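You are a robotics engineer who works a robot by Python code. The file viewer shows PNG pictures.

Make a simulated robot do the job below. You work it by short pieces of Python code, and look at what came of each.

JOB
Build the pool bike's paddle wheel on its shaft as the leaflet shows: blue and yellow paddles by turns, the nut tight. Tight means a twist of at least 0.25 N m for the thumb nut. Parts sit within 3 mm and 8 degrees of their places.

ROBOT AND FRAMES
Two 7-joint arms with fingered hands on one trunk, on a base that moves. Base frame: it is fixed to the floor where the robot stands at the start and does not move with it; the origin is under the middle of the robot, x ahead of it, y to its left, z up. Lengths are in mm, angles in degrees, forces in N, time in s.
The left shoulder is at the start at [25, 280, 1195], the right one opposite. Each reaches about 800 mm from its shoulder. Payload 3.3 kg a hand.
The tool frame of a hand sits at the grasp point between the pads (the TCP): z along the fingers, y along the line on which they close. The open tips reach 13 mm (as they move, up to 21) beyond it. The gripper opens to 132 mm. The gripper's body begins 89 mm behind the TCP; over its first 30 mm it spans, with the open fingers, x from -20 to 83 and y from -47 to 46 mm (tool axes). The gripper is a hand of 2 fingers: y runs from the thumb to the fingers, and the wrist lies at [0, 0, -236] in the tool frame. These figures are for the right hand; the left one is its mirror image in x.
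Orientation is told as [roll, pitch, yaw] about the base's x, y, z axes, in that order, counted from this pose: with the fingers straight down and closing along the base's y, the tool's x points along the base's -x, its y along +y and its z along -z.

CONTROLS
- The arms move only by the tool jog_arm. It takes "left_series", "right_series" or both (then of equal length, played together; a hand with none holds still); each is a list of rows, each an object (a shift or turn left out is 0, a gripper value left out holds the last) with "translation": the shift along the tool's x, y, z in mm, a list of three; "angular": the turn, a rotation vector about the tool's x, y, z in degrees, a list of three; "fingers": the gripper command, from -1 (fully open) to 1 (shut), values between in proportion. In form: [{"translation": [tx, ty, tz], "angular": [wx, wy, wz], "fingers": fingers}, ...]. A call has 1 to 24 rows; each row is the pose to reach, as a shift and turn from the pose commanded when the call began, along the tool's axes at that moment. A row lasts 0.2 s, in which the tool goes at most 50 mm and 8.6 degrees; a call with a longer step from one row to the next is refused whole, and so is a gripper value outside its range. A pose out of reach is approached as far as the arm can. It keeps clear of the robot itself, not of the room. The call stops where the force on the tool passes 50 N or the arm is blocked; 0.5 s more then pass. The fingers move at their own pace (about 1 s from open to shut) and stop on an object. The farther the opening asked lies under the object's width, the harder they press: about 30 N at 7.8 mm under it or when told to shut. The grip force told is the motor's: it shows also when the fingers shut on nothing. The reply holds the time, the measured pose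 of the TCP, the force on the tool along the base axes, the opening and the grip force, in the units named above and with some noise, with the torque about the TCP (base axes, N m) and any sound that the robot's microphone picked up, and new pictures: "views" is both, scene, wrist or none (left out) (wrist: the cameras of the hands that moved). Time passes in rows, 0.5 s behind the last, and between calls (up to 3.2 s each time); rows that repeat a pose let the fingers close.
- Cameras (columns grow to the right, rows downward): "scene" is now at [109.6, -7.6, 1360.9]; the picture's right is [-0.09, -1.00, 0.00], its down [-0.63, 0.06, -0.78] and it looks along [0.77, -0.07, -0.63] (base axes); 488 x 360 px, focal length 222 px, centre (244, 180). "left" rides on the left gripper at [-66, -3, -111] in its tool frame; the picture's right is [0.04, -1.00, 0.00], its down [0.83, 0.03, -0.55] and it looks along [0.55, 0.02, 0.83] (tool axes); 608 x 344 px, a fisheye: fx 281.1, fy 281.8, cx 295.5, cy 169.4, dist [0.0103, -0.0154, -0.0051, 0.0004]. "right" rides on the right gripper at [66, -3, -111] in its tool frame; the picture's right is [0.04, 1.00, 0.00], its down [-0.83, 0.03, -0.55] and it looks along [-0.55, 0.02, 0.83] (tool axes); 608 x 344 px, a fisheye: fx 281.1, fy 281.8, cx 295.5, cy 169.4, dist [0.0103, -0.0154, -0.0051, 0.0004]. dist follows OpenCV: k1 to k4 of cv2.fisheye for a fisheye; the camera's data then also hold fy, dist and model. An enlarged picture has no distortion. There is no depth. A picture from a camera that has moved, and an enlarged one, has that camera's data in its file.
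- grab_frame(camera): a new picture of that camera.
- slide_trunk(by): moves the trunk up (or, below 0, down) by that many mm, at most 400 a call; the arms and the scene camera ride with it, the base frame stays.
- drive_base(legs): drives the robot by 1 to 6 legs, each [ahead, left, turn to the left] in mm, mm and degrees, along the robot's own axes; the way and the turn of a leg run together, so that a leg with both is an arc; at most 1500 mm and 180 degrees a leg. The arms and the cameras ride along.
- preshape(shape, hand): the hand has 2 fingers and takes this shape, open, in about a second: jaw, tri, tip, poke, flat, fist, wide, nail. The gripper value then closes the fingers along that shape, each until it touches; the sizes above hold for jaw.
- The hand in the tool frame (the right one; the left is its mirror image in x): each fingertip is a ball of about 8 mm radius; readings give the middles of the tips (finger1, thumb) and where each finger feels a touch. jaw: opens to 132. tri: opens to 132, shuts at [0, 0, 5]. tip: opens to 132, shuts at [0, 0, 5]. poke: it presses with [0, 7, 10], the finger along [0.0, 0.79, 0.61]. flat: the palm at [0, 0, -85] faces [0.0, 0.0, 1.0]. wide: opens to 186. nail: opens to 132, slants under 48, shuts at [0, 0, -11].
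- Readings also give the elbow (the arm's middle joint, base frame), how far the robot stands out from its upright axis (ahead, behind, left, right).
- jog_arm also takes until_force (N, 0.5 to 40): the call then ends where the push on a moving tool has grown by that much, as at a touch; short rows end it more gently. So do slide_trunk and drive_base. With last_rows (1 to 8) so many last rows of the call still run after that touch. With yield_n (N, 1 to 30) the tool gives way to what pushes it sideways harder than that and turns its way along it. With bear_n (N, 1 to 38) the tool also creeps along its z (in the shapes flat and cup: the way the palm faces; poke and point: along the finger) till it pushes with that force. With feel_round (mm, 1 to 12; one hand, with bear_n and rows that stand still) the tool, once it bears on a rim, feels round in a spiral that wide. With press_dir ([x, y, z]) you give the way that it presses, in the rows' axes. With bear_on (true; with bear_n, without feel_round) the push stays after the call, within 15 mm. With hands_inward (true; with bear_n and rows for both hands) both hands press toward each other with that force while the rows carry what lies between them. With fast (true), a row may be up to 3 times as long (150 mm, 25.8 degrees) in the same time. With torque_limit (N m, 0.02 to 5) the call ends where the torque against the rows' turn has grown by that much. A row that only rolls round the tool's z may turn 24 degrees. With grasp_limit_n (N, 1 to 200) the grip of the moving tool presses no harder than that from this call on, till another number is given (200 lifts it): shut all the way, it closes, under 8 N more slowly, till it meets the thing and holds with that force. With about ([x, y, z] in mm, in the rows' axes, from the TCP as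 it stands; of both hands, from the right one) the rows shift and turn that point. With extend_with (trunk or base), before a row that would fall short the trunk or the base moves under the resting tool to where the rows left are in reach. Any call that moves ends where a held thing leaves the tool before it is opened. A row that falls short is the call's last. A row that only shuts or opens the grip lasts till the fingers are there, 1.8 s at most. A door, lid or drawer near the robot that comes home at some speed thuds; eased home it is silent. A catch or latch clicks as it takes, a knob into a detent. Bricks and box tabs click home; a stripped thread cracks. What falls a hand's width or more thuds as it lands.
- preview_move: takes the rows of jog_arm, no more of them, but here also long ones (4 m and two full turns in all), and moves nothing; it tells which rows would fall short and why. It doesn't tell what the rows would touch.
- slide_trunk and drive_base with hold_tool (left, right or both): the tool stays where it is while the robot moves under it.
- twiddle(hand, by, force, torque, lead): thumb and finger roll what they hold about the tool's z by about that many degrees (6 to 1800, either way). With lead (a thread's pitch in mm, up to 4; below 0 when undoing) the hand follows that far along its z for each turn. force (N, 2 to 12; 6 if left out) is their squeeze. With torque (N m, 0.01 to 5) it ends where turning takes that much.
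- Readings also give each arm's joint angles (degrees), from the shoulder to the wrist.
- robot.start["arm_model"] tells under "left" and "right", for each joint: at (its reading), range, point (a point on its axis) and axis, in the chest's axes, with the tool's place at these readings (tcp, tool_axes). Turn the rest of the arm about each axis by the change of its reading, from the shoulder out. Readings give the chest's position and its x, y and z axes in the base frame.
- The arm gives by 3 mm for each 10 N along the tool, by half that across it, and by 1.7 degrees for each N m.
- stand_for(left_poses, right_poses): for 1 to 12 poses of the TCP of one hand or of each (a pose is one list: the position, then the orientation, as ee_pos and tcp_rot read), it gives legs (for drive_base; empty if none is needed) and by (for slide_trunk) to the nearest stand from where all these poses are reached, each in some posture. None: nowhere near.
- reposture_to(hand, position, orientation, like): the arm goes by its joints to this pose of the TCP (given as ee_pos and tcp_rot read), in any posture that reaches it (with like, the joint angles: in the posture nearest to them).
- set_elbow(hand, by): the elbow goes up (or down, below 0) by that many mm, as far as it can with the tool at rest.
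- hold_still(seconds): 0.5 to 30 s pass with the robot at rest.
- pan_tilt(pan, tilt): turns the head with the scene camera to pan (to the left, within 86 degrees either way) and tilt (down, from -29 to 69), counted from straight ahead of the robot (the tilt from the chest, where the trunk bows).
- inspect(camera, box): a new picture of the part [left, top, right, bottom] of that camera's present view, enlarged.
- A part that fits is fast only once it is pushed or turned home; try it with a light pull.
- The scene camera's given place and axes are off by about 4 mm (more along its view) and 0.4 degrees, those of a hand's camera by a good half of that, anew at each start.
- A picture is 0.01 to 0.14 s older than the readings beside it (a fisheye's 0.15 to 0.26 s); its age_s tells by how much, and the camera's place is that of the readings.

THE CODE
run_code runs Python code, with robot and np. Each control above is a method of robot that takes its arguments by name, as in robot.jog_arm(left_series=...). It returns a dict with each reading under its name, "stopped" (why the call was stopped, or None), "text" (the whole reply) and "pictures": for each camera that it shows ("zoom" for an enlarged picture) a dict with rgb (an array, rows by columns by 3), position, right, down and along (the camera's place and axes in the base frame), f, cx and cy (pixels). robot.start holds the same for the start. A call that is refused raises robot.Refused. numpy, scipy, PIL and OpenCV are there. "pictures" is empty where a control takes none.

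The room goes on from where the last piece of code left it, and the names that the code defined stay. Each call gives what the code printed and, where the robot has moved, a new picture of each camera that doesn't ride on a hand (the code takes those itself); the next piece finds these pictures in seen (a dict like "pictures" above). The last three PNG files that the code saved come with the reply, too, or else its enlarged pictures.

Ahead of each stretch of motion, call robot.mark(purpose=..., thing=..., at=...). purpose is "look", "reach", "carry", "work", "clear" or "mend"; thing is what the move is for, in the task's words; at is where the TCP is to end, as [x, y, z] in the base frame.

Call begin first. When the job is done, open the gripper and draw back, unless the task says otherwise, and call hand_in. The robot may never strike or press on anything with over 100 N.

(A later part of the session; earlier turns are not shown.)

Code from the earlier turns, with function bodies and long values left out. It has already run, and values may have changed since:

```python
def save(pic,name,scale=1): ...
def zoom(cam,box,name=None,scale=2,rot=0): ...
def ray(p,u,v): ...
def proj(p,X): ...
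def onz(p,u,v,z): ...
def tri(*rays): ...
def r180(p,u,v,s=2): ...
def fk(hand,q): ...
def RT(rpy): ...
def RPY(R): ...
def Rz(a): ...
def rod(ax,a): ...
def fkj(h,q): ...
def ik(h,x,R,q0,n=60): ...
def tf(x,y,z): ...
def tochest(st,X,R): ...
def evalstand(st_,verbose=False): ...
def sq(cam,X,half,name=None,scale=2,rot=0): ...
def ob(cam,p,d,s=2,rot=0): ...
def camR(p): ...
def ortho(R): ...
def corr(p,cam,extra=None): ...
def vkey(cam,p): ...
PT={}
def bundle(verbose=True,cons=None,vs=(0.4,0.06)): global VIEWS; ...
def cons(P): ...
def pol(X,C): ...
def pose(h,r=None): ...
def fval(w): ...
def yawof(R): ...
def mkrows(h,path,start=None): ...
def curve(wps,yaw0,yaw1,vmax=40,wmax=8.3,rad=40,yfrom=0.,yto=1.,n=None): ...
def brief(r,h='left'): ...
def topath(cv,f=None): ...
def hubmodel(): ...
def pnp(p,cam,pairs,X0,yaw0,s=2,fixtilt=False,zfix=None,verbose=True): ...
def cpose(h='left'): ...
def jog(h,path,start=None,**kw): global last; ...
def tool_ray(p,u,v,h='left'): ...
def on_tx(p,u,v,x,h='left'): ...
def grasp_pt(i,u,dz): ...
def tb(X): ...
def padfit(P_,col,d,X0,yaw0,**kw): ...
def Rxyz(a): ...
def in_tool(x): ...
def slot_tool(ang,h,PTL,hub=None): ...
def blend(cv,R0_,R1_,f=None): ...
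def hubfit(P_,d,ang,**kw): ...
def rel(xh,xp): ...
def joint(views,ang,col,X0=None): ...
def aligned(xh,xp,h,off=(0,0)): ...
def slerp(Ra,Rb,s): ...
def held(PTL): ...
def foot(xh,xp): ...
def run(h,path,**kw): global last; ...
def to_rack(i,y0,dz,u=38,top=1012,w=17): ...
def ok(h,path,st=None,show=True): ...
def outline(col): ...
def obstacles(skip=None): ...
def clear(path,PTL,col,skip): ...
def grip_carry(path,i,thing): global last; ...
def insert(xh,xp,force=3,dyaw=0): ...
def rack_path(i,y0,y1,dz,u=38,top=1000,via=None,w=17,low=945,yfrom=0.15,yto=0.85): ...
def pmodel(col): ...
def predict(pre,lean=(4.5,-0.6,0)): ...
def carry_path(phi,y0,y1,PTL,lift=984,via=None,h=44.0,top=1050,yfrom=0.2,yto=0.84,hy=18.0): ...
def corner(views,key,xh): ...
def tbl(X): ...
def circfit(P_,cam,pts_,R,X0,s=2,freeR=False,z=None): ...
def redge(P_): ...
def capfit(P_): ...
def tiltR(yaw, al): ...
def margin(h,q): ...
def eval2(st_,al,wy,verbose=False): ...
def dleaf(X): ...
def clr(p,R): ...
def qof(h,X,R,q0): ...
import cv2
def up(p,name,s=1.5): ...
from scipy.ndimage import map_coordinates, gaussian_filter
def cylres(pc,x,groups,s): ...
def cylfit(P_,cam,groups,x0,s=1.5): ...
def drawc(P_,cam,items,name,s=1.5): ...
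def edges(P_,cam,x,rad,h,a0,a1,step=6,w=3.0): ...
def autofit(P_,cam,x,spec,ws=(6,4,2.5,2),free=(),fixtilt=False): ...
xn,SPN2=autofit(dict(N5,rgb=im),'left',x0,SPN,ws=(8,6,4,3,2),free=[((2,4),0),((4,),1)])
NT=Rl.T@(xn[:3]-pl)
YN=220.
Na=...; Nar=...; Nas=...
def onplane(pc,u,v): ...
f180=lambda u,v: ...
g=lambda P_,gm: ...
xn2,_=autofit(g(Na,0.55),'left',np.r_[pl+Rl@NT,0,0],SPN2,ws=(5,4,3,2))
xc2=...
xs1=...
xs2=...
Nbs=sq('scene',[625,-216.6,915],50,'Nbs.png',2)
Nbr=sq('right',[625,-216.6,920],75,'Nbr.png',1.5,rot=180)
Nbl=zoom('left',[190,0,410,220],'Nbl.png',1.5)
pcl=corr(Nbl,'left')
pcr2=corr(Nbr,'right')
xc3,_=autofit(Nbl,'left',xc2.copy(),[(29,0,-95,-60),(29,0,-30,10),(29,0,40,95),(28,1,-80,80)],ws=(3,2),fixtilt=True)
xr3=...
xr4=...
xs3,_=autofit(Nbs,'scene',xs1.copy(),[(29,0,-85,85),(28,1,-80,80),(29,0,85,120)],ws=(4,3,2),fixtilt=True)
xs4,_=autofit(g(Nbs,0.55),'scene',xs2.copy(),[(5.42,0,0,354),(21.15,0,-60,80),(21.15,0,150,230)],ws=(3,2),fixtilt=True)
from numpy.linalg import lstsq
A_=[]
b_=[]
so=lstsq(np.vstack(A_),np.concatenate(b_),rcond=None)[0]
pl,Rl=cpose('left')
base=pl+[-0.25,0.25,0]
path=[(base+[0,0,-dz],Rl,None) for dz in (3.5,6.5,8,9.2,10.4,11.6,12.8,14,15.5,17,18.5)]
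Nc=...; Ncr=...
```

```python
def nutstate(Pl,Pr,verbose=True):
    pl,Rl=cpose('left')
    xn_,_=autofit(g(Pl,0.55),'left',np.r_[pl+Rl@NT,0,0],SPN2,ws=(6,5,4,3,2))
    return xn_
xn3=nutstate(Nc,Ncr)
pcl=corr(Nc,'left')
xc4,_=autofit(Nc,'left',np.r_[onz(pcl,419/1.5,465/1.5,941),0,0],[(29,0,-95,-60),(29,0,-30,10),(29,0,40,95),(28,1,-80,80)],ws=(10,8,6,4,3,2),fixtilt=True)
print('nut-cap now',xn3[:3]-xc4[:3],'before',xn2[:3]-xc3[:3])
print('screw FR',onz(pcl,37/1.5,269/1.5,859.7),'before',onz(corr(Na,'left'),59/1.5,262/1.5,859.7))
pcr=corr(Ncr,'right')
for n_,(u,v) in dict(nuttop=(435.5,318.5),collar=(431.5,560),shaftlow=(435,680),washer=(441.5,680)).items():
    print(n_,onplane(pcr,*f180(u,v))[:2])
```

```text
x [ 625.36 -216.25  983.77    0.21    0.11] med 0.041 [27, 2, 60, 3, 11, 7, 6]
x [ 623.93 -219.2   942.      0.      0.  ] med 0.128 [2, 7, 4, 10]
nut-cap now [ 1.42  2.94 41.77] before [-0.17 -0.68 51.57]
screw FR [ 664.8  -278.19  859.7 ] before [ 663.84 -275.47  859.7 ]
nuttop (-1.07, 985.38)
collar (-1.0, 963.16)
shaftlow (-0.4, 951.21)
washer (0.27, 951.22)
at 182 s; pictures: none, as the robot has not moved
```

```python
xc4,_=autofit(Nc,'left',np.r_[xc3[:3]+[0.96,-2.5,0],0,0],[(29,0,-95,-60),(29,0,-30,10),(29,0,40,95),(28,1,-80,80)],ws=(5,4,3,2),fixtilt=True)
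print('nut-cap now',xn3[:3]-xc4[:3],'before',xn2[:3]-xc3[:3])
pl,Rl=cpose('left')
d=np.array([0.15,-1.4,0])
rows=[{'translation':[float(v) for v in Rl.T@(d*s)],'angular':[0,0,0]} for s in (0.6,1,1,1,1)]
r=robot.jog_arm(left_series=rows,bear_n=3); last=r; brief(r,'left'); print(cpose('left')[0])
Nd=zoom('left',[215,30,385,220],None); up(g(Nd,0.7),'Nd.png')
Ndr=sq('right',[625,-216.6,968],32,'Ndr.png',1.5,rot=180)
```

```text
x [ 625.78 -217.75  941.3    -0.     -0.  ] med 0.031 [6, 7, 10, 23]
nut-cap now [-0.42  1.5  42.47] before [-0.17 -0.68 51.57]
t 183.6 stopped: None | pos [622.7, -215.5, 980.0] rot [-0.2, 0.1, -140.1] F [1.2, 0.0, 0.4] T [0.0, 0.01, 0.0] w 40.5 gf 15.8 tips [[0.0, 29.4, 3.7], [-0.2, -25.6, 3.8]] q [112.7, -7.0, -110.5, 84.4, -69.0, 23.5, 125.6] chest [261.2, -286.5, 1239.9]
   >> left_mean force: [0.42, -0.08, -0.67]
   >> left_touch: [[0.6, 24.3, 3.6], [-0.2, -20.6, 4.1]]
   >> left joints allow a turn about the tool's z of: [140.0, -50.0]
[ 622.38 -216.25  980.03]
at 184 s; pictures: scene, Nd.png, Ndr.png
```

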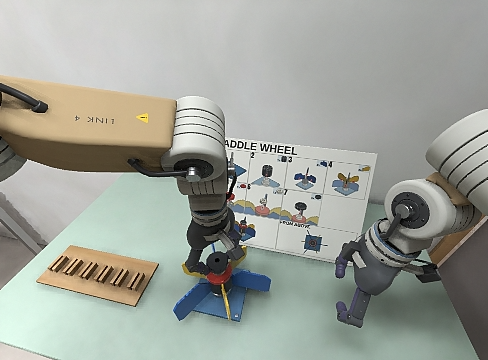

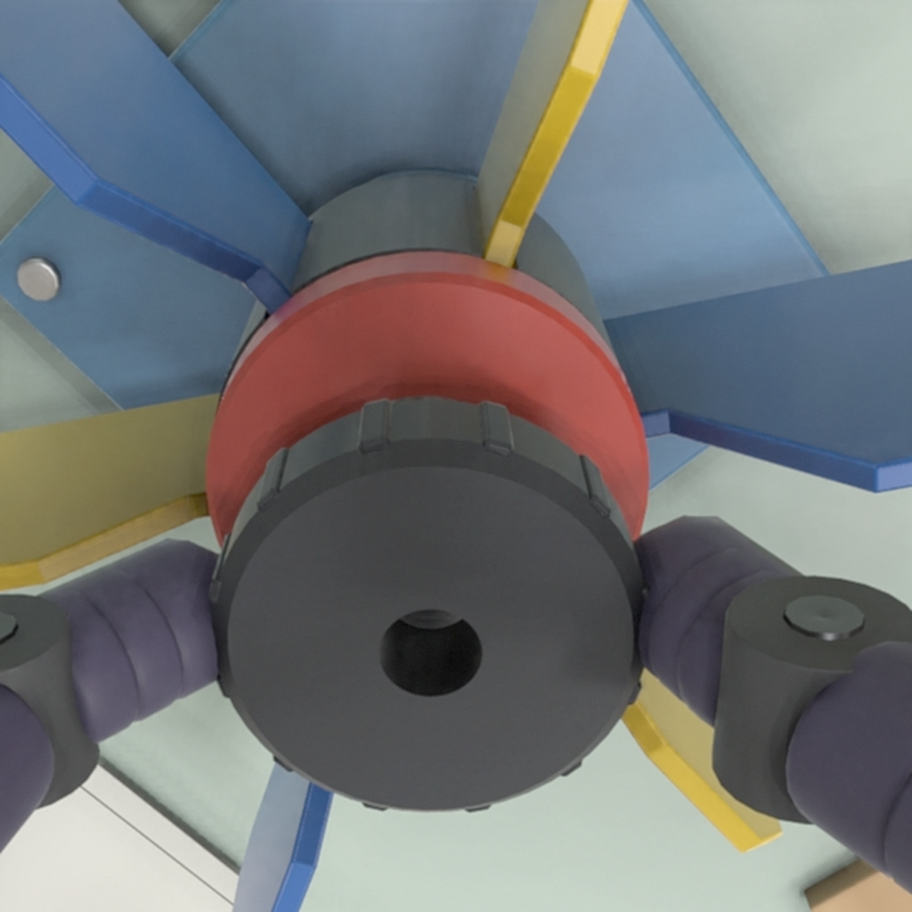

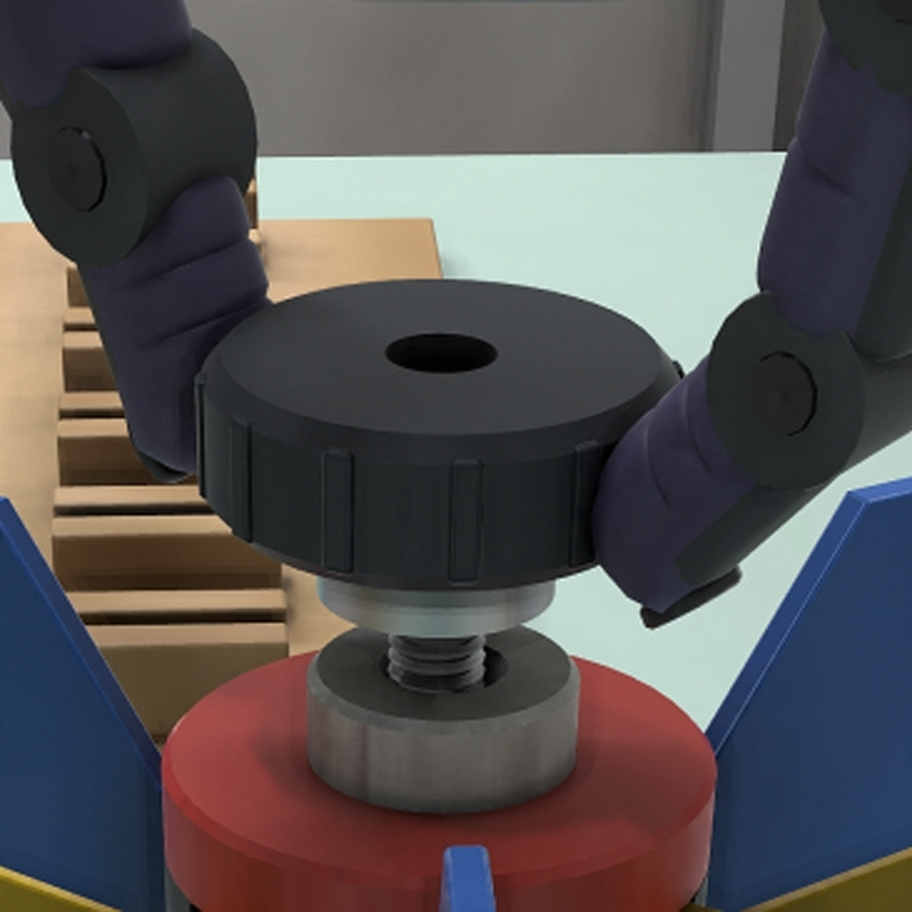

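```python
AB=[float(NT[0]),float(NT[1]),0.]
rows=[{'translation':[0,0,0],'angular':[0,0,20.*k]} for k in range(1,16)]
print(robot.preview_move(left_series=rows)['text'][:1500])
pcr=corr(Ndr,'right')
for n_,(u,v) in dict(nuttop=(441.5,353),collar=(437,590),shaftlow=(436.5,668),washer=(443,668)).items():
    print(n_,onplane(pcr,*f180(u,v))[:2])
xn5=nutstate(Nd,Ndr); pl,Rl=cpose('left'); print(Rl.T@(xn5[:3]-pl))
```

```text
every row is in reach
left fingertips at the last pose, as now bent (base frame): [[652.0, -210.0, 976.0], [598.0, -220.0, 975.0]]
nuttop (-0.3, 981.18)
collar (-0.25, 959.0)
shaftlow (-0.14, 951.17)
washer (0.53, 951.18)
x [ 624.62 -217.26  980.72   -0.04    0.36] med 0.028 [27, 2, 59, 1, 11, 7, 6]
[ 1.07  2.22 -0.69]
at 184 s; pictures: scene
```

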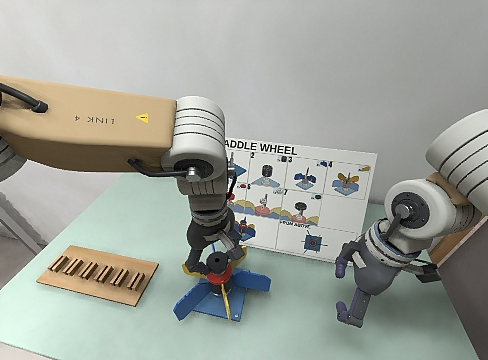

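```python
AB=[1.0,2.3,0.]
pl,Rl=cpose('left')
robot.mark(purpose='work',thing='thumb nut',at=[624.6,-217.0,972.0])
angs=[0,0,6,18,36,56,76,96,116,132,140]
rows=[{'translation':[0,0,0],'angular':[0,0,float(a)]} for a in angs]
try:
    r=robot.jog_arm(left_series=rows,bear_n=3,about=AB,torque_limit=0.2)
    last=r; brief(r,'left'); print(cpose('left')[0])
    Ne=zoom('left',[215,30,385,220],None); up(g(Ne,0.7),'Ne.png')
    Ner=sq('right',[625,-216.6,968],32,'Ner.png',1.5,rot=180)
except robot.Refused as e: print('refused',e)
```

```text
t 186.3 stopped: None | pos [627.0, -216.3, 977.2] rot [-0.2, -0.1, 79.7] F [-1.9, -2.4, 1.5] T [-0.03, 0.04, 0.03] w 40.5 gf 14.7 tips [[0.0, 29.4, 3.7], [-0.2, -25.6, 3.8]] q [124.6, -12.5, -129.8, 88.7, -42.7, 33.4, -2.6] chest [262.0, -287.6, 1238.6]
   >> left_touch: [[0.1, 24.3, 4.4], [0.0, -20.2, 3.5]]
   >> left joints allow a turn about the tool's z of: [10.0, -190.0]
[ 625.98 -216.01  976.86]
at 186 s; pictures: scene, Ne.png, Ner.png
```

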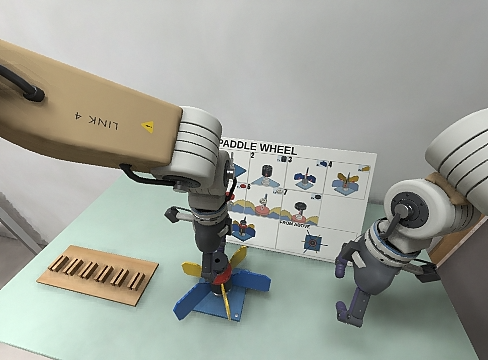

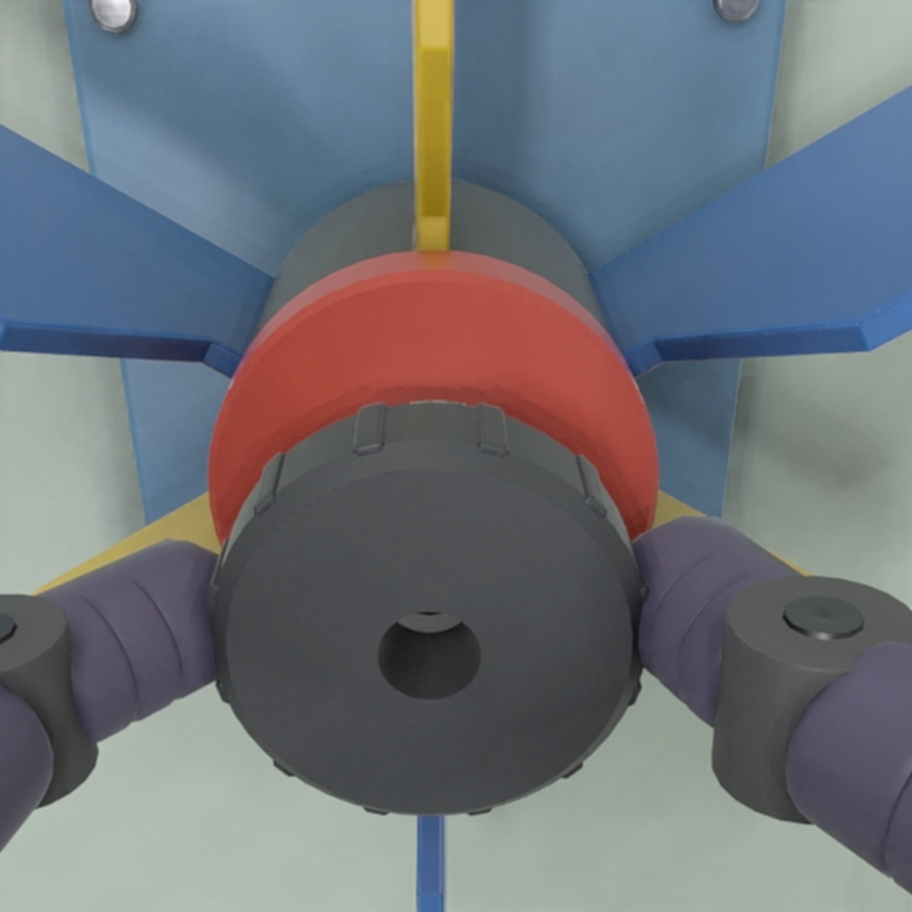

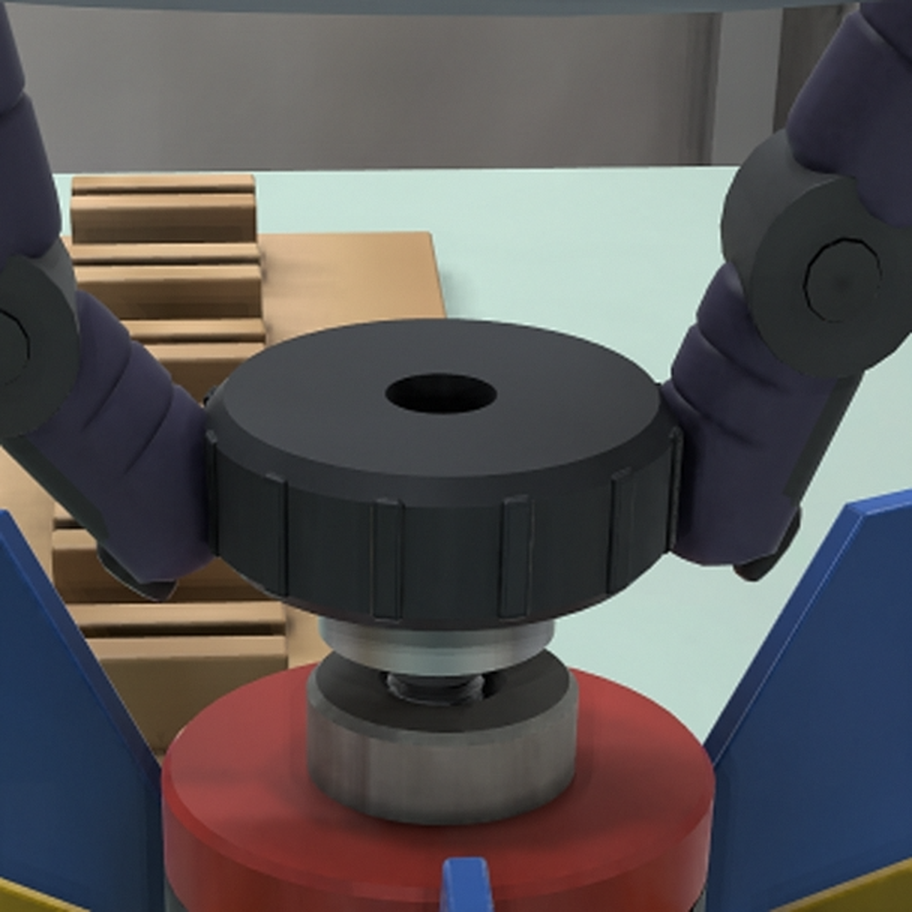

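```python
pcr=corr(Ner,'right')
for n_,(u,v) in dict(nuttop=(441,393),washer=(442,680)).items():
    print(n_,onplane(pcr,*f180(u,v))[:2])
xn6=nutstate(Ne,Ner); pl,Rl=cpose('left'); NT6=Rl.T@(xn6[:3]-pl); print(NT6)
ctr=np.r_[xn6[:2]+[-0.25,-0.3],pl[2]+0.4]
y0=yawof(Rl); Y1=140.
path=[(pl+[0,0,0.3],Rl,fval(54))]
for s in np.linspace(0,1,9)[1:]:
    path.append((pl+(ctr-pl)*min(1,s*1.5),RT([0,0,y0+(Y1-y0)*s]),fval(54)))
if ok('left',path):
    r=jog('left',path)
    Nf=zoom('left',[215,30,385,220],None); up(g(Nf,0.7),'Nf.png')
    Nfr=sq('right',[625,-216.6,968],32,'Nfr.png',1.5,rot=180)
    xn7=nutstate(Nf,Nfr); pl,Rl=cpose('left'); print('nut in tool',Rl.T@(xn7[:3]-pl))
```

```text
nuttop (-0.5, 978.81)
washer (0.23, 951.24)
x [ 623.42 -216.86  977.75   -0.02   -0.11] med 0.037 [27, 2, 57, 1, 11, 5, 6]
[ 1.29  2.36 -0.9 ]
every row is in reach
t 189.1 stopped: None | pos [626.1, -215.8, 976.3] rot [0.2, -0.2, 140.2] F [-0.5, -0.7, 0.6] T [0.0, 0.02, 0.0] w 55.0 gf 0.1 tips [[-0.4, 35.4, 5.0], [0.0, -34.4, 3.7]] q [114.4, -7.9, -114.3, 84.3, -64.4, 25.9, 47.1] chest [263.4, -287.3, 1240.4]
   >> left joints allow a turn about the tool's z of: [110.0, -130.0]
   cpose [ 625.92 -216.96  976.99] [  0.3   -0.11 140.26]  target [ 623.17 -217.16  977.26] [  0.   0. 140.]
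x [ 624.08 -216.88  981.59    3.99   -1.86] med 0.115 [18, 2, 35, 2, 11, 5, 6]
nut in tool [-1.47  1.15 -4.59]
at 189 s; pictures: scene, Nf.png, Nfr.png
```

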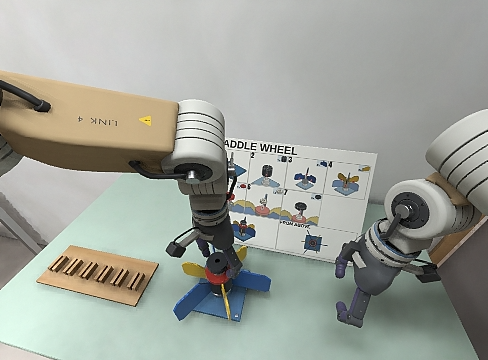

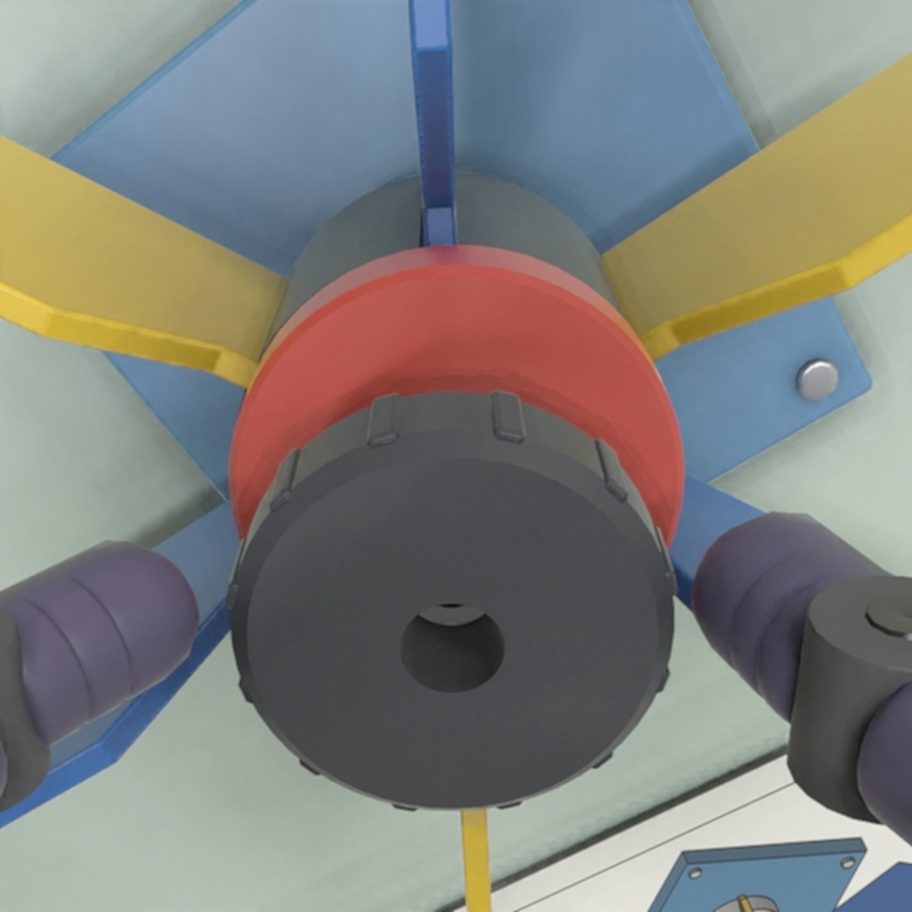

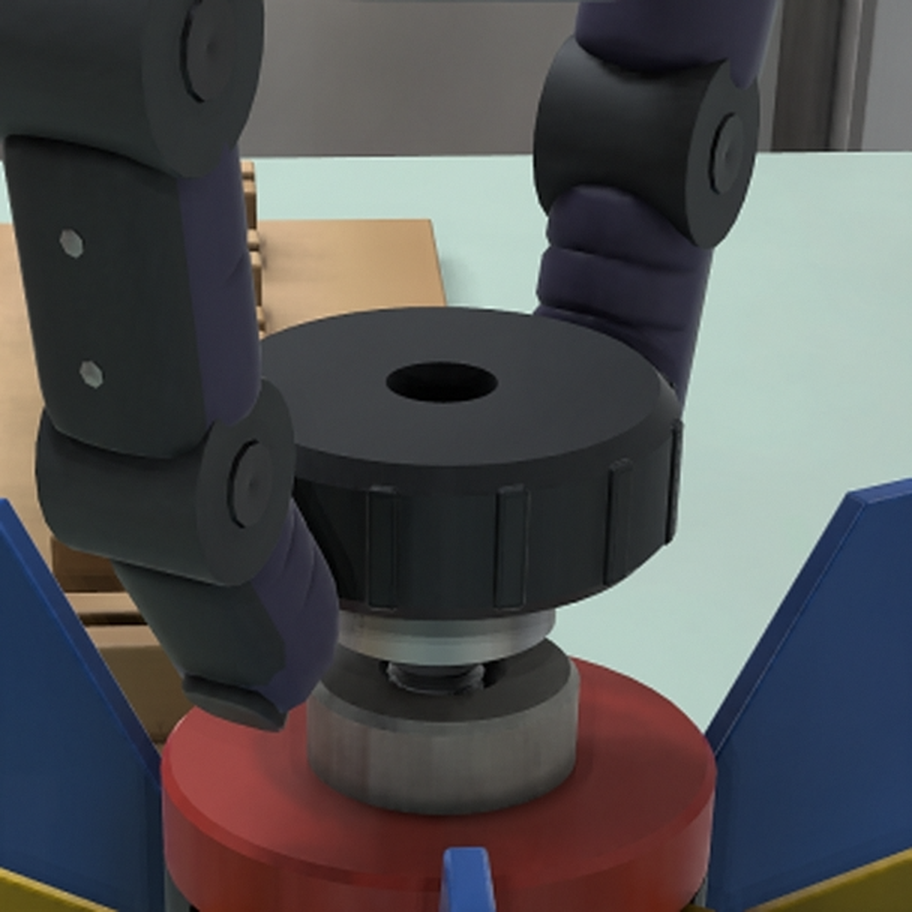

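```python
def nuth(name):
    P_=sq('right',[625,-216.6,968],32,name,1.5,rot=180); pc=corr(P_,'right')
    gray=gaussian_filter(P_['rgb'].astype(float).mean(2),1.0)
    # dark bore on the nut's top
    us,vs=proj(pc,[625,-216.6,976]); u0,v0=int(us),int(vs)
    sub=gray[v0-45:v0+45,u0-55:u0+55]; m=(sub<np.percentile(sub,3)+0.45*(np.median(sub)-np.percentile(sub,3))).astype(np.uint8)
    n,lab,st,cen=cv2.connectedComponentsWithStats(m); k=1+int(np.argmin(np.linalg.norm(cen[1:]-[55,45],axis=1)+1000*(st[1:,4]<500)))
    print('nut top',onplane(pc,cen[k][0]+u0-55+.5,cen[k][1]+v0-45+.5)[:2],st[k]); return P_
_=nuth(None)
r=robot.twiddle(hand='left',by=540,force=8,torque=0.2,lead=1.5); last=r; brief(r,'left')
Ngr=nuth('Ngr.png')
Ng=zoom('left',[215,30,385,220],None); up(g(Ng,0.7),'Ng.png')
```

```text
nut top (-0.23, 978.53) [  20   51   73   26 1502]
t 227.8 stopped: None | pos [624.1, -215.6, 972.9] rot [1.1, -0.2, 140.3] F [-0.2, 0.5, -0.4] T [0.0, -0.02, 0.0] w 52.5 gf 0.1 tips [[0.1, 34.2, 5.5], [0.0, -34.4, 3.7]] q [106.4, -5.6, -102.9, 80.5, -77.7, 18.3, 40.6] chest [263.0, -287.5, 1237.4]
   >> left_mean force: [0.2, -0.51, -0.39]
   >> fingers rolled: 540.0
   >> strokes: 6
nut top (-0.23, 976.3) [  21   34   72   27 1500]
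at 228 s; pictures: scene, Ngr.png, Ng.png
```

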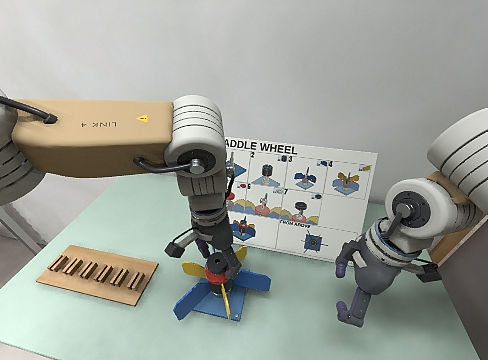

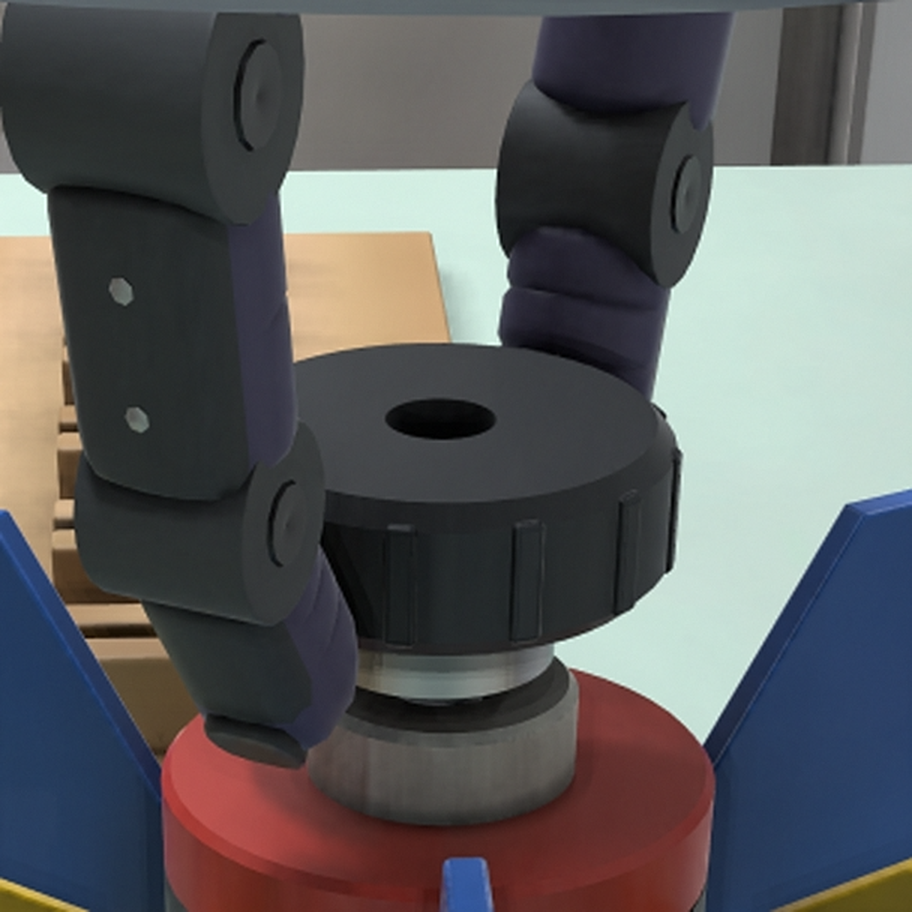

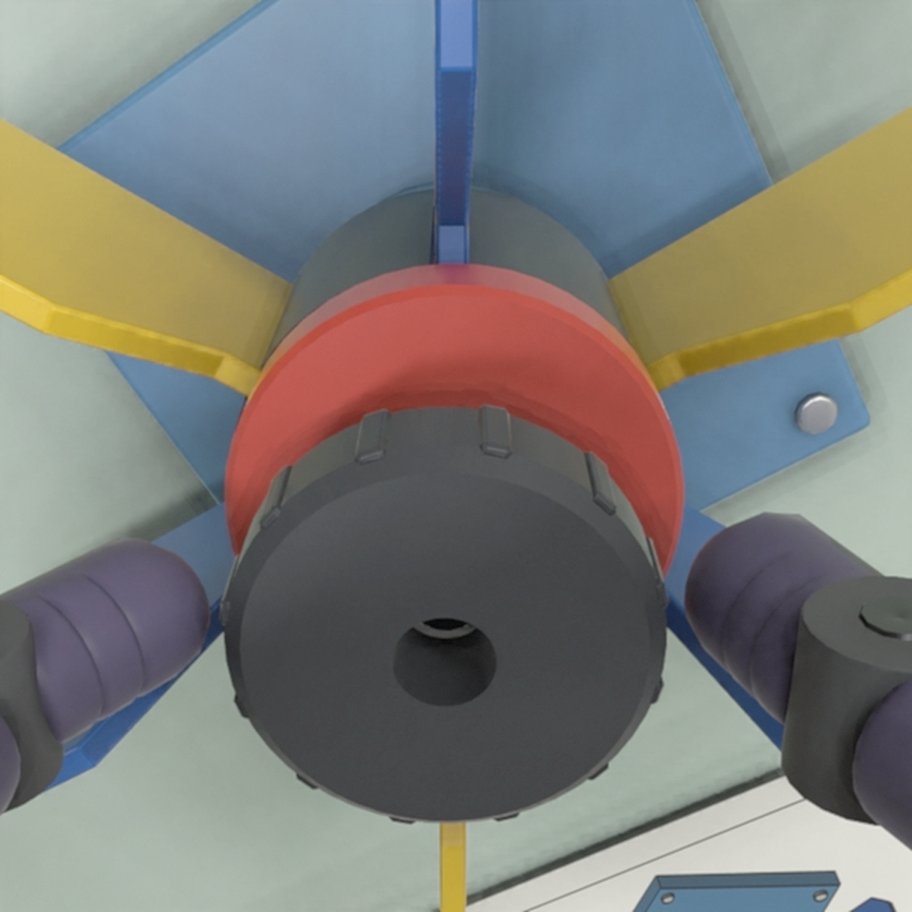

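```python
def nutfit(P_,u,v,z):
    pc=corr(P_,'left'); x0=np.r_[onz(pc,u/1.5,v/1.5,z),0,0]
    x_,_=autofit(g(P_,0.55),'left',x0,SPN2,ws=(5,4,3,2)); return x_
pl,Rl=cpose('left')
xn8=nutfit(Ng,445,663,pl[2]+2.0); print('nut in tool',Rl.T@(xn8[:3]-pl),RPY(Rl))
ctr=np.r_[xn8[:2],xn8[2]-0.9]
YB=252.; SW=152.
y0=yawof(Rl)
def ease(total,vmax=23.):
    n=int(np.ceil(abs(total)/vmax))+1; w=np.ones(n); w[0]=w[-1]=0.5
    return np.cumsum(w)/w.sum()*total
# first swing back: also level and centre the hand (short rows), then shut
Rq=RT([0,0,y0+12])
path=[(pl+(ctr-pl)*0.5,slerp(Rl,Rq,0.45),fval(54)),(ctr,Rq,fval(54))]
rows=mkrows('left',path,(pl,Rl))
path+=[(ctr,RT([0,0,y]),fval(54)) for y in y0+12+np.array([20,42,64,86,100.])*(YB-y0-12)/100]
path+=[(ctr,RT([0,0,YB]),1.0)]
if ok('left',path,(pl,Rl)):
    try:
        r=jog('left',path,(pl,Rl),grasp_limit_n=10); print(r.get('left_touch'))
        rows=[{'translation':[0,0,float(a/360*1.5)],'angular':[0,0,float(a)]} for a in ease(SW)]
        r=robot.jog_arm(left_series=rows,torque_limit=0.15); last=r; brief(r,'left')
        Nhr=nuth('Nhr.png'); Nh=zoom('left',[215,30,385,220],None); up(g(Nh,0.7),'Nh.png')
    except robot.Refused as e: print('refused',e)
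```

```text
x [ 625.19 -216.72  976.67    0.02    0.  ] med 0.005 [27, 2, 59, 3, 11, 6, 6]
nut in tool [ 1.19  0.8  -2.41] [  1.08  -0.28 140.44]
every row is in reach
t 230.8 stopped: None | pos [624.6, -218.2, 974.9] rot [0.0, 0.2, -108.4] F [-0.3, 0.3, -0.8] T [-0.01, 0.03, 0.01] w 41.1 gf 10.4 tips [[0.0, 28.2, 5.7], [0.0, -29.1, 3.7]] q [108.8, -7.0, -106.6, 81.6, -74.0, 20.0, 154.3] chest [262.3, -286.6, 1241.4]
   >> left_touch: [[-1.1, 22.3, 5.4], [1.3, -23.3, 3.4]]
   >> left joints allow a turn about the tool's z of: [160.0, -20.0]
   cpose [ 624.69 -218.33  975.99] [   0.08    0.08 -108.3 ]  target [ 625.19 -216.72  975.77] [   0.    0. -108.]
[[-1.1, 22.3, 5.4], [1.3, -23.3, 3.4]]
t 232.8 stopped: None | pos [625.2, -216.3, 974.9] rot [-0.2, -0.4, 99.4] F [-1.5, 2.4, 0.1] T [0.0, 0.04, 0.04] w 40.9 gf 10.2 tips [[0.0, 28.2, 5.7], [0.0, -29.1, 3.7]] q [120.7, -10.9, -124.2, 87.4, -51.2, 30.6, 13.3] chest [262.0, -285.8, 1241.0]
   >> left_touch: [[-1.0, 21.9, 4.8], [1.3, -22.6, 4.0]]
   >> left joints allow a turn about the tool's z of: [50.0, -170.0]
nut top (-0.4, 975.47) [  23   28   72   27 1527]
at 233 s; pictures: scene, Nhr.png, Nh.png
```

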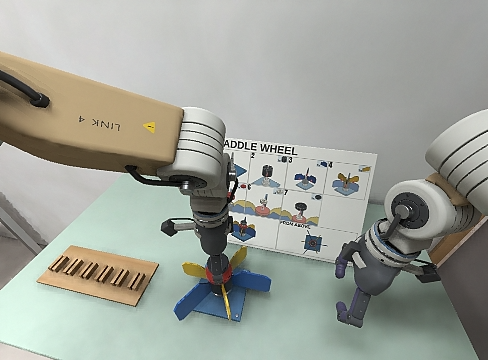

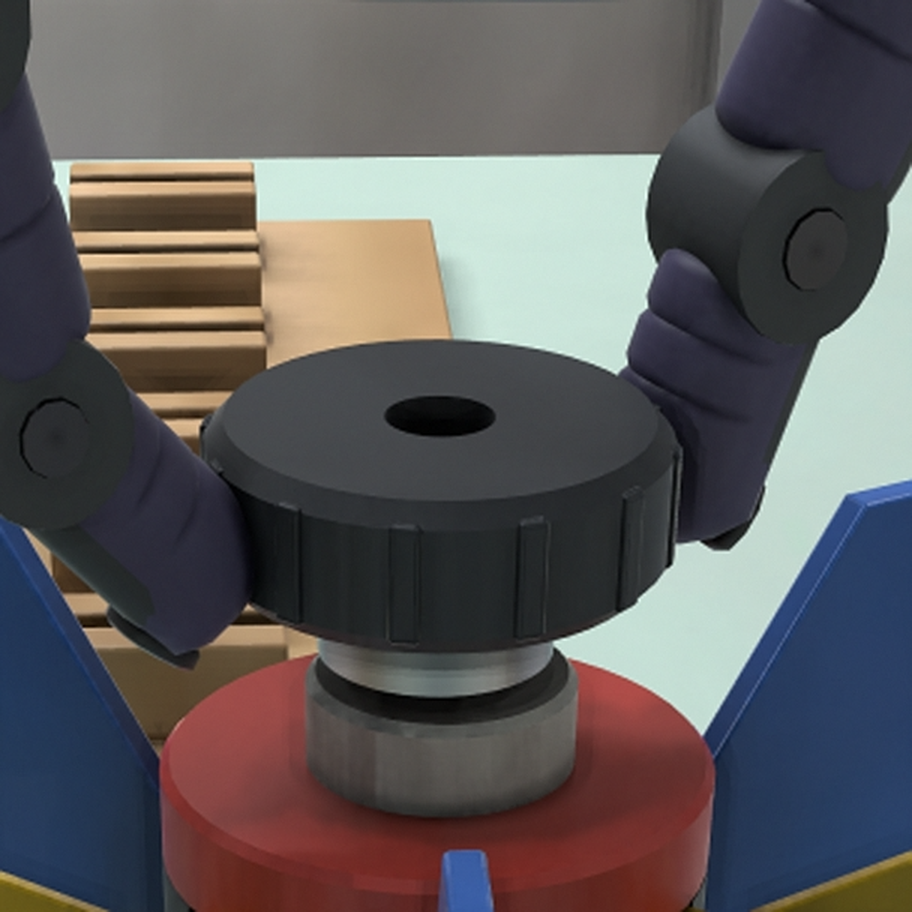

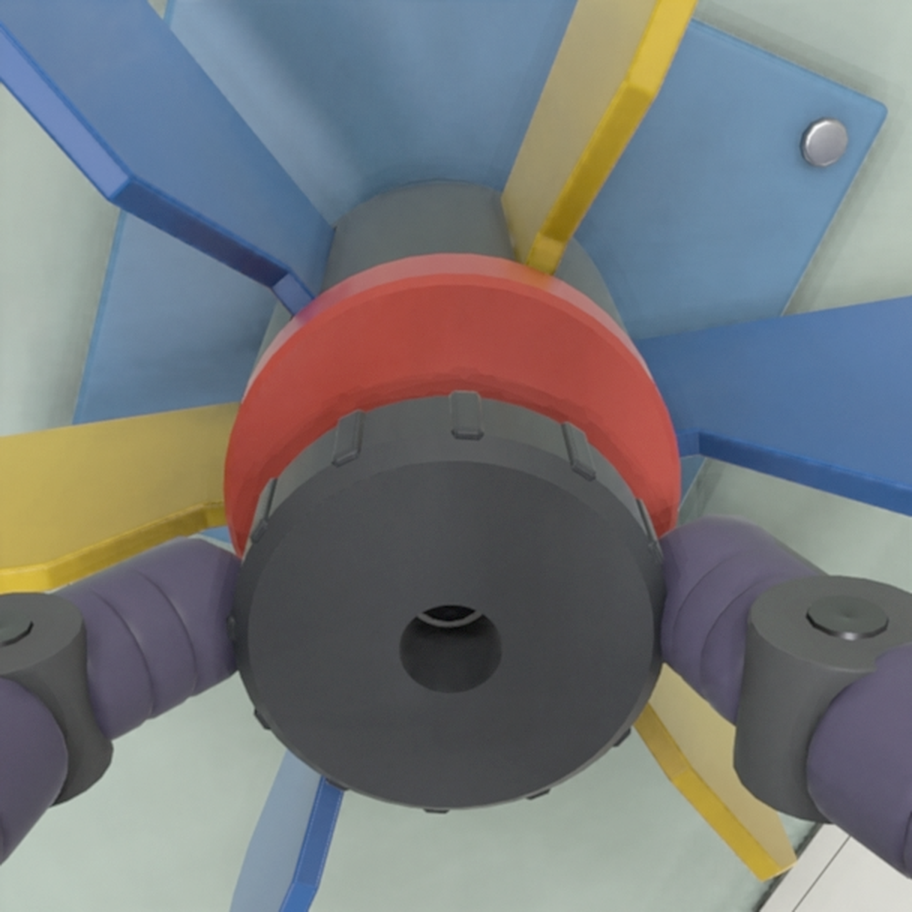

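```python
def back(sw,limit=10):
    global last
    rows=[{'translation':[0,0,0],'angular':[0,0,0],'fingers':fval(54)}]
    rows+=[{'translation':[0,0,0],'angular':[0,0,float(-a)]} for a in ease(sw)]
    rows+=[{'translation':[0,0,0],'angular':[0,0,float(-sw)],'fingers':1.0}]
    r=robot.jog_arm(left_series=rows,grasp_limit_n=limit); last=r; brief(r,'left'); return r
def fwd(angs,tq):
    global last
    rows=[{'translation':[0,0,float(a/360*1.5)],'angular':[0,0,float(a)]} for a in angs]
    r=robot.jog_arm(left_series=rows,torque_limit=tq); last=r; brief(r,'left'); return r
for k in range(3):
    r=back(SW)
    if r['stopped'] or not (37<r['left_grip_width']<47): break
    r=fwd(ease(SW),0.15); nuth(None)
    if r['stopped'] or np.linalg.norm(r['left_wrist_force'])>10: break
Nir=nuth('Nir.png'); Ni=zoom('left',[215,30,385,220],None); up(g(Ni,0.7),'Ni.png')
```

```text
t 236.9 stopped: None | pos [624.0, -217.5, 974.5] rot [0.0, 0.3, -108.2] F [-0.3, 0.3, -0.4] T [-0.01, 0.03, 0.01] w 40.1 gf 9.4 tips [[0.0, 28.2, 5.7], [0.0, -27.8, 5.4]] q [110.9, -7.3, -109.1, 82.6, -71.2, 22.2, 155.8] chest [262.5, -287.5, 1238.2]
   >> left_touch: [[-0.8, 22.6, 4.3], [0.7, -23.3, 4.9]]
   >> left joints allow a turn about the tool's z of: [140.0, -20.0]
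t 239.1 stopped: None | pos [624.0, -217.0, 974.1] rot [-0.4, -0.2, 99.4] F [-0.4, 1.2, 0.8] T [-0.05, 0.03, 0.05] w 38.9 gf 9.9 tips [[0.0, 28.2, 5.7], [0.0, -27.8, 5.4]] q [120.8, -10.9, -124.4, 87.6, -50.8, 30.3, 13.5] chest [262.8, -286.8, 1238.6]
   >> left_touch: [[-0.3, 23.6, 5.6], [1.3, -22.3, 5.3]]
   >> left joints allow a turn about the tool's z of: [50.0, -170.0]
nut top (-0.39, 975.42) [  22   28   72   26 1516]
t 243.1 stopped: None | pos [625.7, -217.4, 973.3] rot [-0.1, 0.4, -108.3] F [-1.3, 0.1, 0.8] T [0.0, 0.0, 0.06] w 39.0 gf 9.7 tips [[-0.2, 26.6, 5.3], [-0.4, -28.9, 5.1]] q [109.6, -7.3, -108.2, 82.0, -72.3, 21.0, 155.0] chest [261.9, -286.4, 1240.6]
   >> left_touch: [[0.4, 22.1, 5.1], [-1.0, -23.1, 5.2]]
   >> left joints allow a turn about the tool's z of: [140.0, -20.0]
t 245.1 stopped: None | pos [625.4, -217.0, 973.6] rot [0.0, -0.3, 99.5] F [-1.4, 3.8, -0.1] T [0.0, 0.02, 0.04] w 39.1 gf 10.1 tips [[-0.2, 26.6, 5.3], [-0.2, -28.1, 4.6]] q [121.2, -11.4, -125.5, 87.5, -49.4, 31.1, 14.1] chest [262.4, -285.7, 1239.6]
   >> left_touch: [[-0.8, 21.9, 4.8], [0.0, -22.8, 5.5]]
   >> left joints allow a turn about the tool's z of: [50.0, -170.0]
nut top (-0.55, 974.33) [  24   20   72   26 1512]
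t 249.2 stopped: None | pos [625.7, -217.2, 973.2] rot [0.0, 0.3, -108.2] F [-0.4, -0.2, 0.0] T [-0.01, -0.01, 0.01] w 39.0 gf 10.2 tips [[0.2, 28.9, 4.7], [-0.2, -28.1, 4.6]] q [110.1, -7.2, -108.7, 82.6, -71.6, 21.2, 155.7] chest [262.8, -286.1, 1239.3]
   >> left_touch: [[0.1, 21.8, 4.4], [0.1, -22.4, 4.6]]
   >> left joints allow a turn about the tool's z of: [140.0, -20.0]
t 251.3 stopped: None | pos [625.8, -216.5, 973.5] rot [-0.4, 0.0, 99.3] F [-1.9, 2.7, 0.6] T [-0.04, 0.06, 0.02] w 38.4 gf 10.1 tips [[0.2, 28.9, 4.7], [-0.2, -28.1, 4.6]] q [120.4, -10.7, -124.1, 87.7, -51.0, 30.0, 13.4] chest [262.5, -285.6, 1239.1]
   >> left_touch: [[0.3, 21.7, 5.6], [-0.3, -21.9, 5.3]]
   >> left joints allow a turn about the tool's z of: [50.0, -170.0]
nut top (-0.3, 973.81) [  22   17   72   26 1519]
nut top (-0.3, 973.81) [  22   17   72   26 1518]
at 251 s; pictures: scene, Nir.png, Ni.png
```

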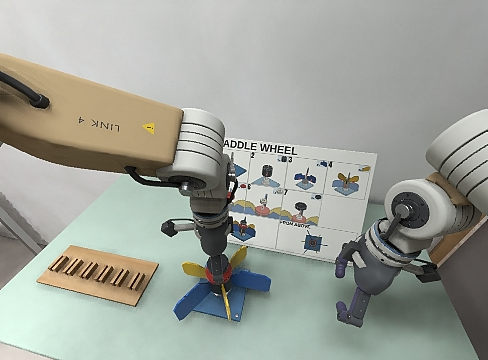

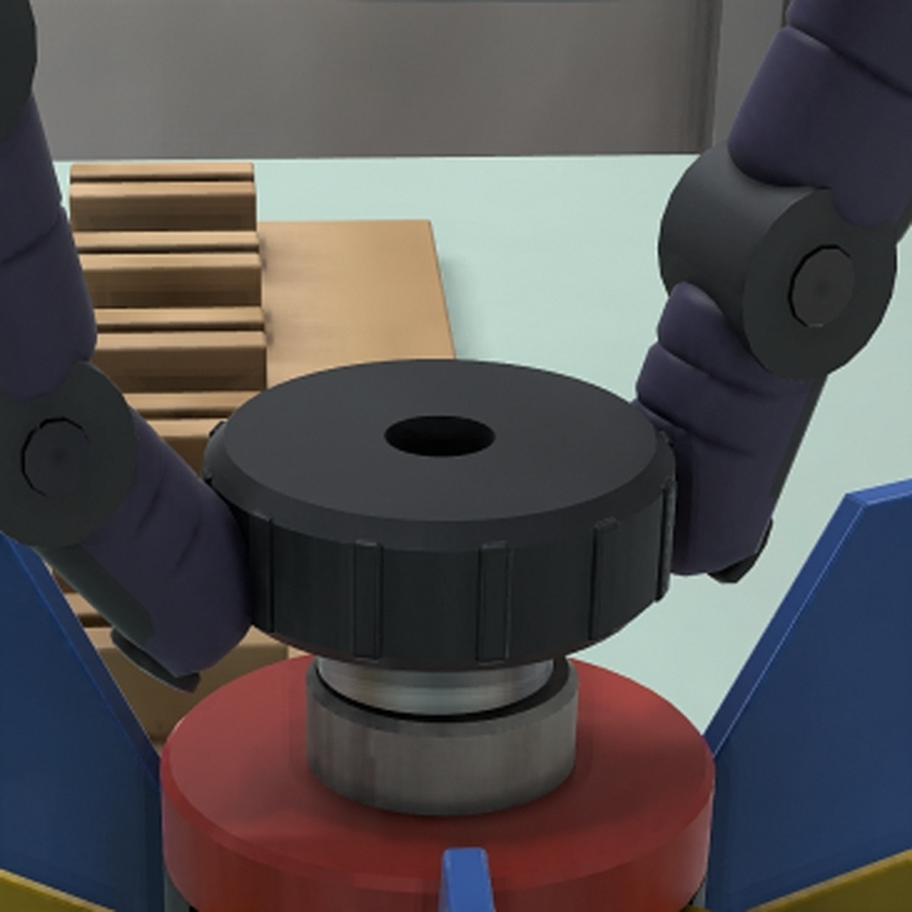

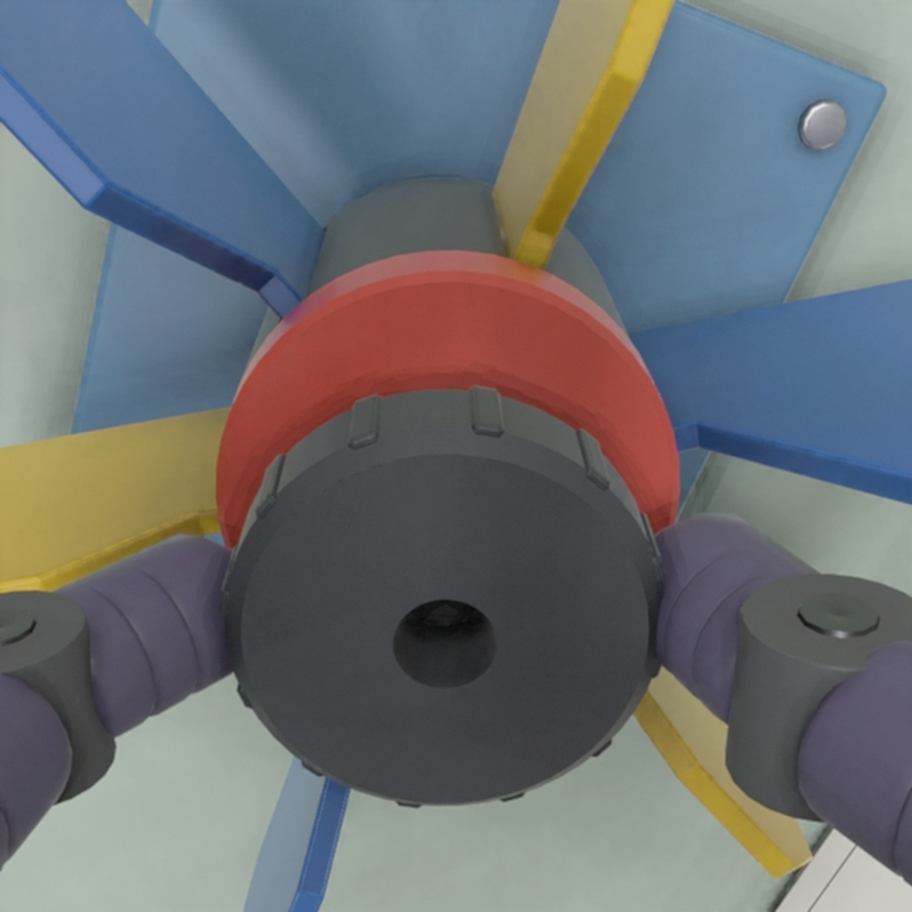

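```python
r=back(SW,limit=16)
if not r['stopped']:
    angs=np.cumsum([6,10,10]+[5]*21)
    r=fwd(angs,0.35); print(r.get('left_touch'))
    Njr=sq('right',[625,-216.6,958],24,'Njr.png',1.5,rot=180); nuth(None)
    Nj=zoom('left',[215,30,385,220],None); up(g(Nj,0.7),'Nj.png')
```

```text
t 255.4 stopped: None | pos [625.1, -217.2, 972.5] rot [0.2, 0.5, -108.2] F [-0.5, 0.3, 0.5] T [-0.01, 0.04, -0.01] w 38.5 gf 15.9 tips [[-0.2, 27.0, 4.9], [-0.2, -28.1, 4.6]] q [109.5, -7.2, -108.1, 82.5, -72.3, 20.2, 155.6] chest [262.7, -286.1, 1239.9]
   >> left_touch: [[-0.2, 22.4, 5.0], [-0.8, -23.3, 5.4]]
   >> left joints allow a turn about the tool's z of: [140.0, -20.0]
t 260.7 stopped: None | pos [624.9, -216.4, 970.9] rot [-0.5, -0.2, 120.7] F [-2.5, 3.3, 0.3] T [-0.03, 0.1, 0.02] w 37.7 gf 16.5 tips [[-0.2, 27.0, 4.9], [-0.2, -28.1, 4.6]] q [120.6, -11.0, -124.6, 87.7, -50.6, 30.1, 34.9] chest [262.3, -285.6, 1239.6]
   >> left_touch: [[-0.1, 22.4, 4.3], [0.5, -22.7, 5.7]]
   >> left joints allow a turn about the tool's z of: [40.0, -150.0]
[[-0.1, 22.4, 4.3], [0.5, -22.7, 5.7]]
nut top (-0.23, 973.28) [  22   12   71   27 1532]
at 261 s; pictures: scene, Njr.png, Nj.png
```

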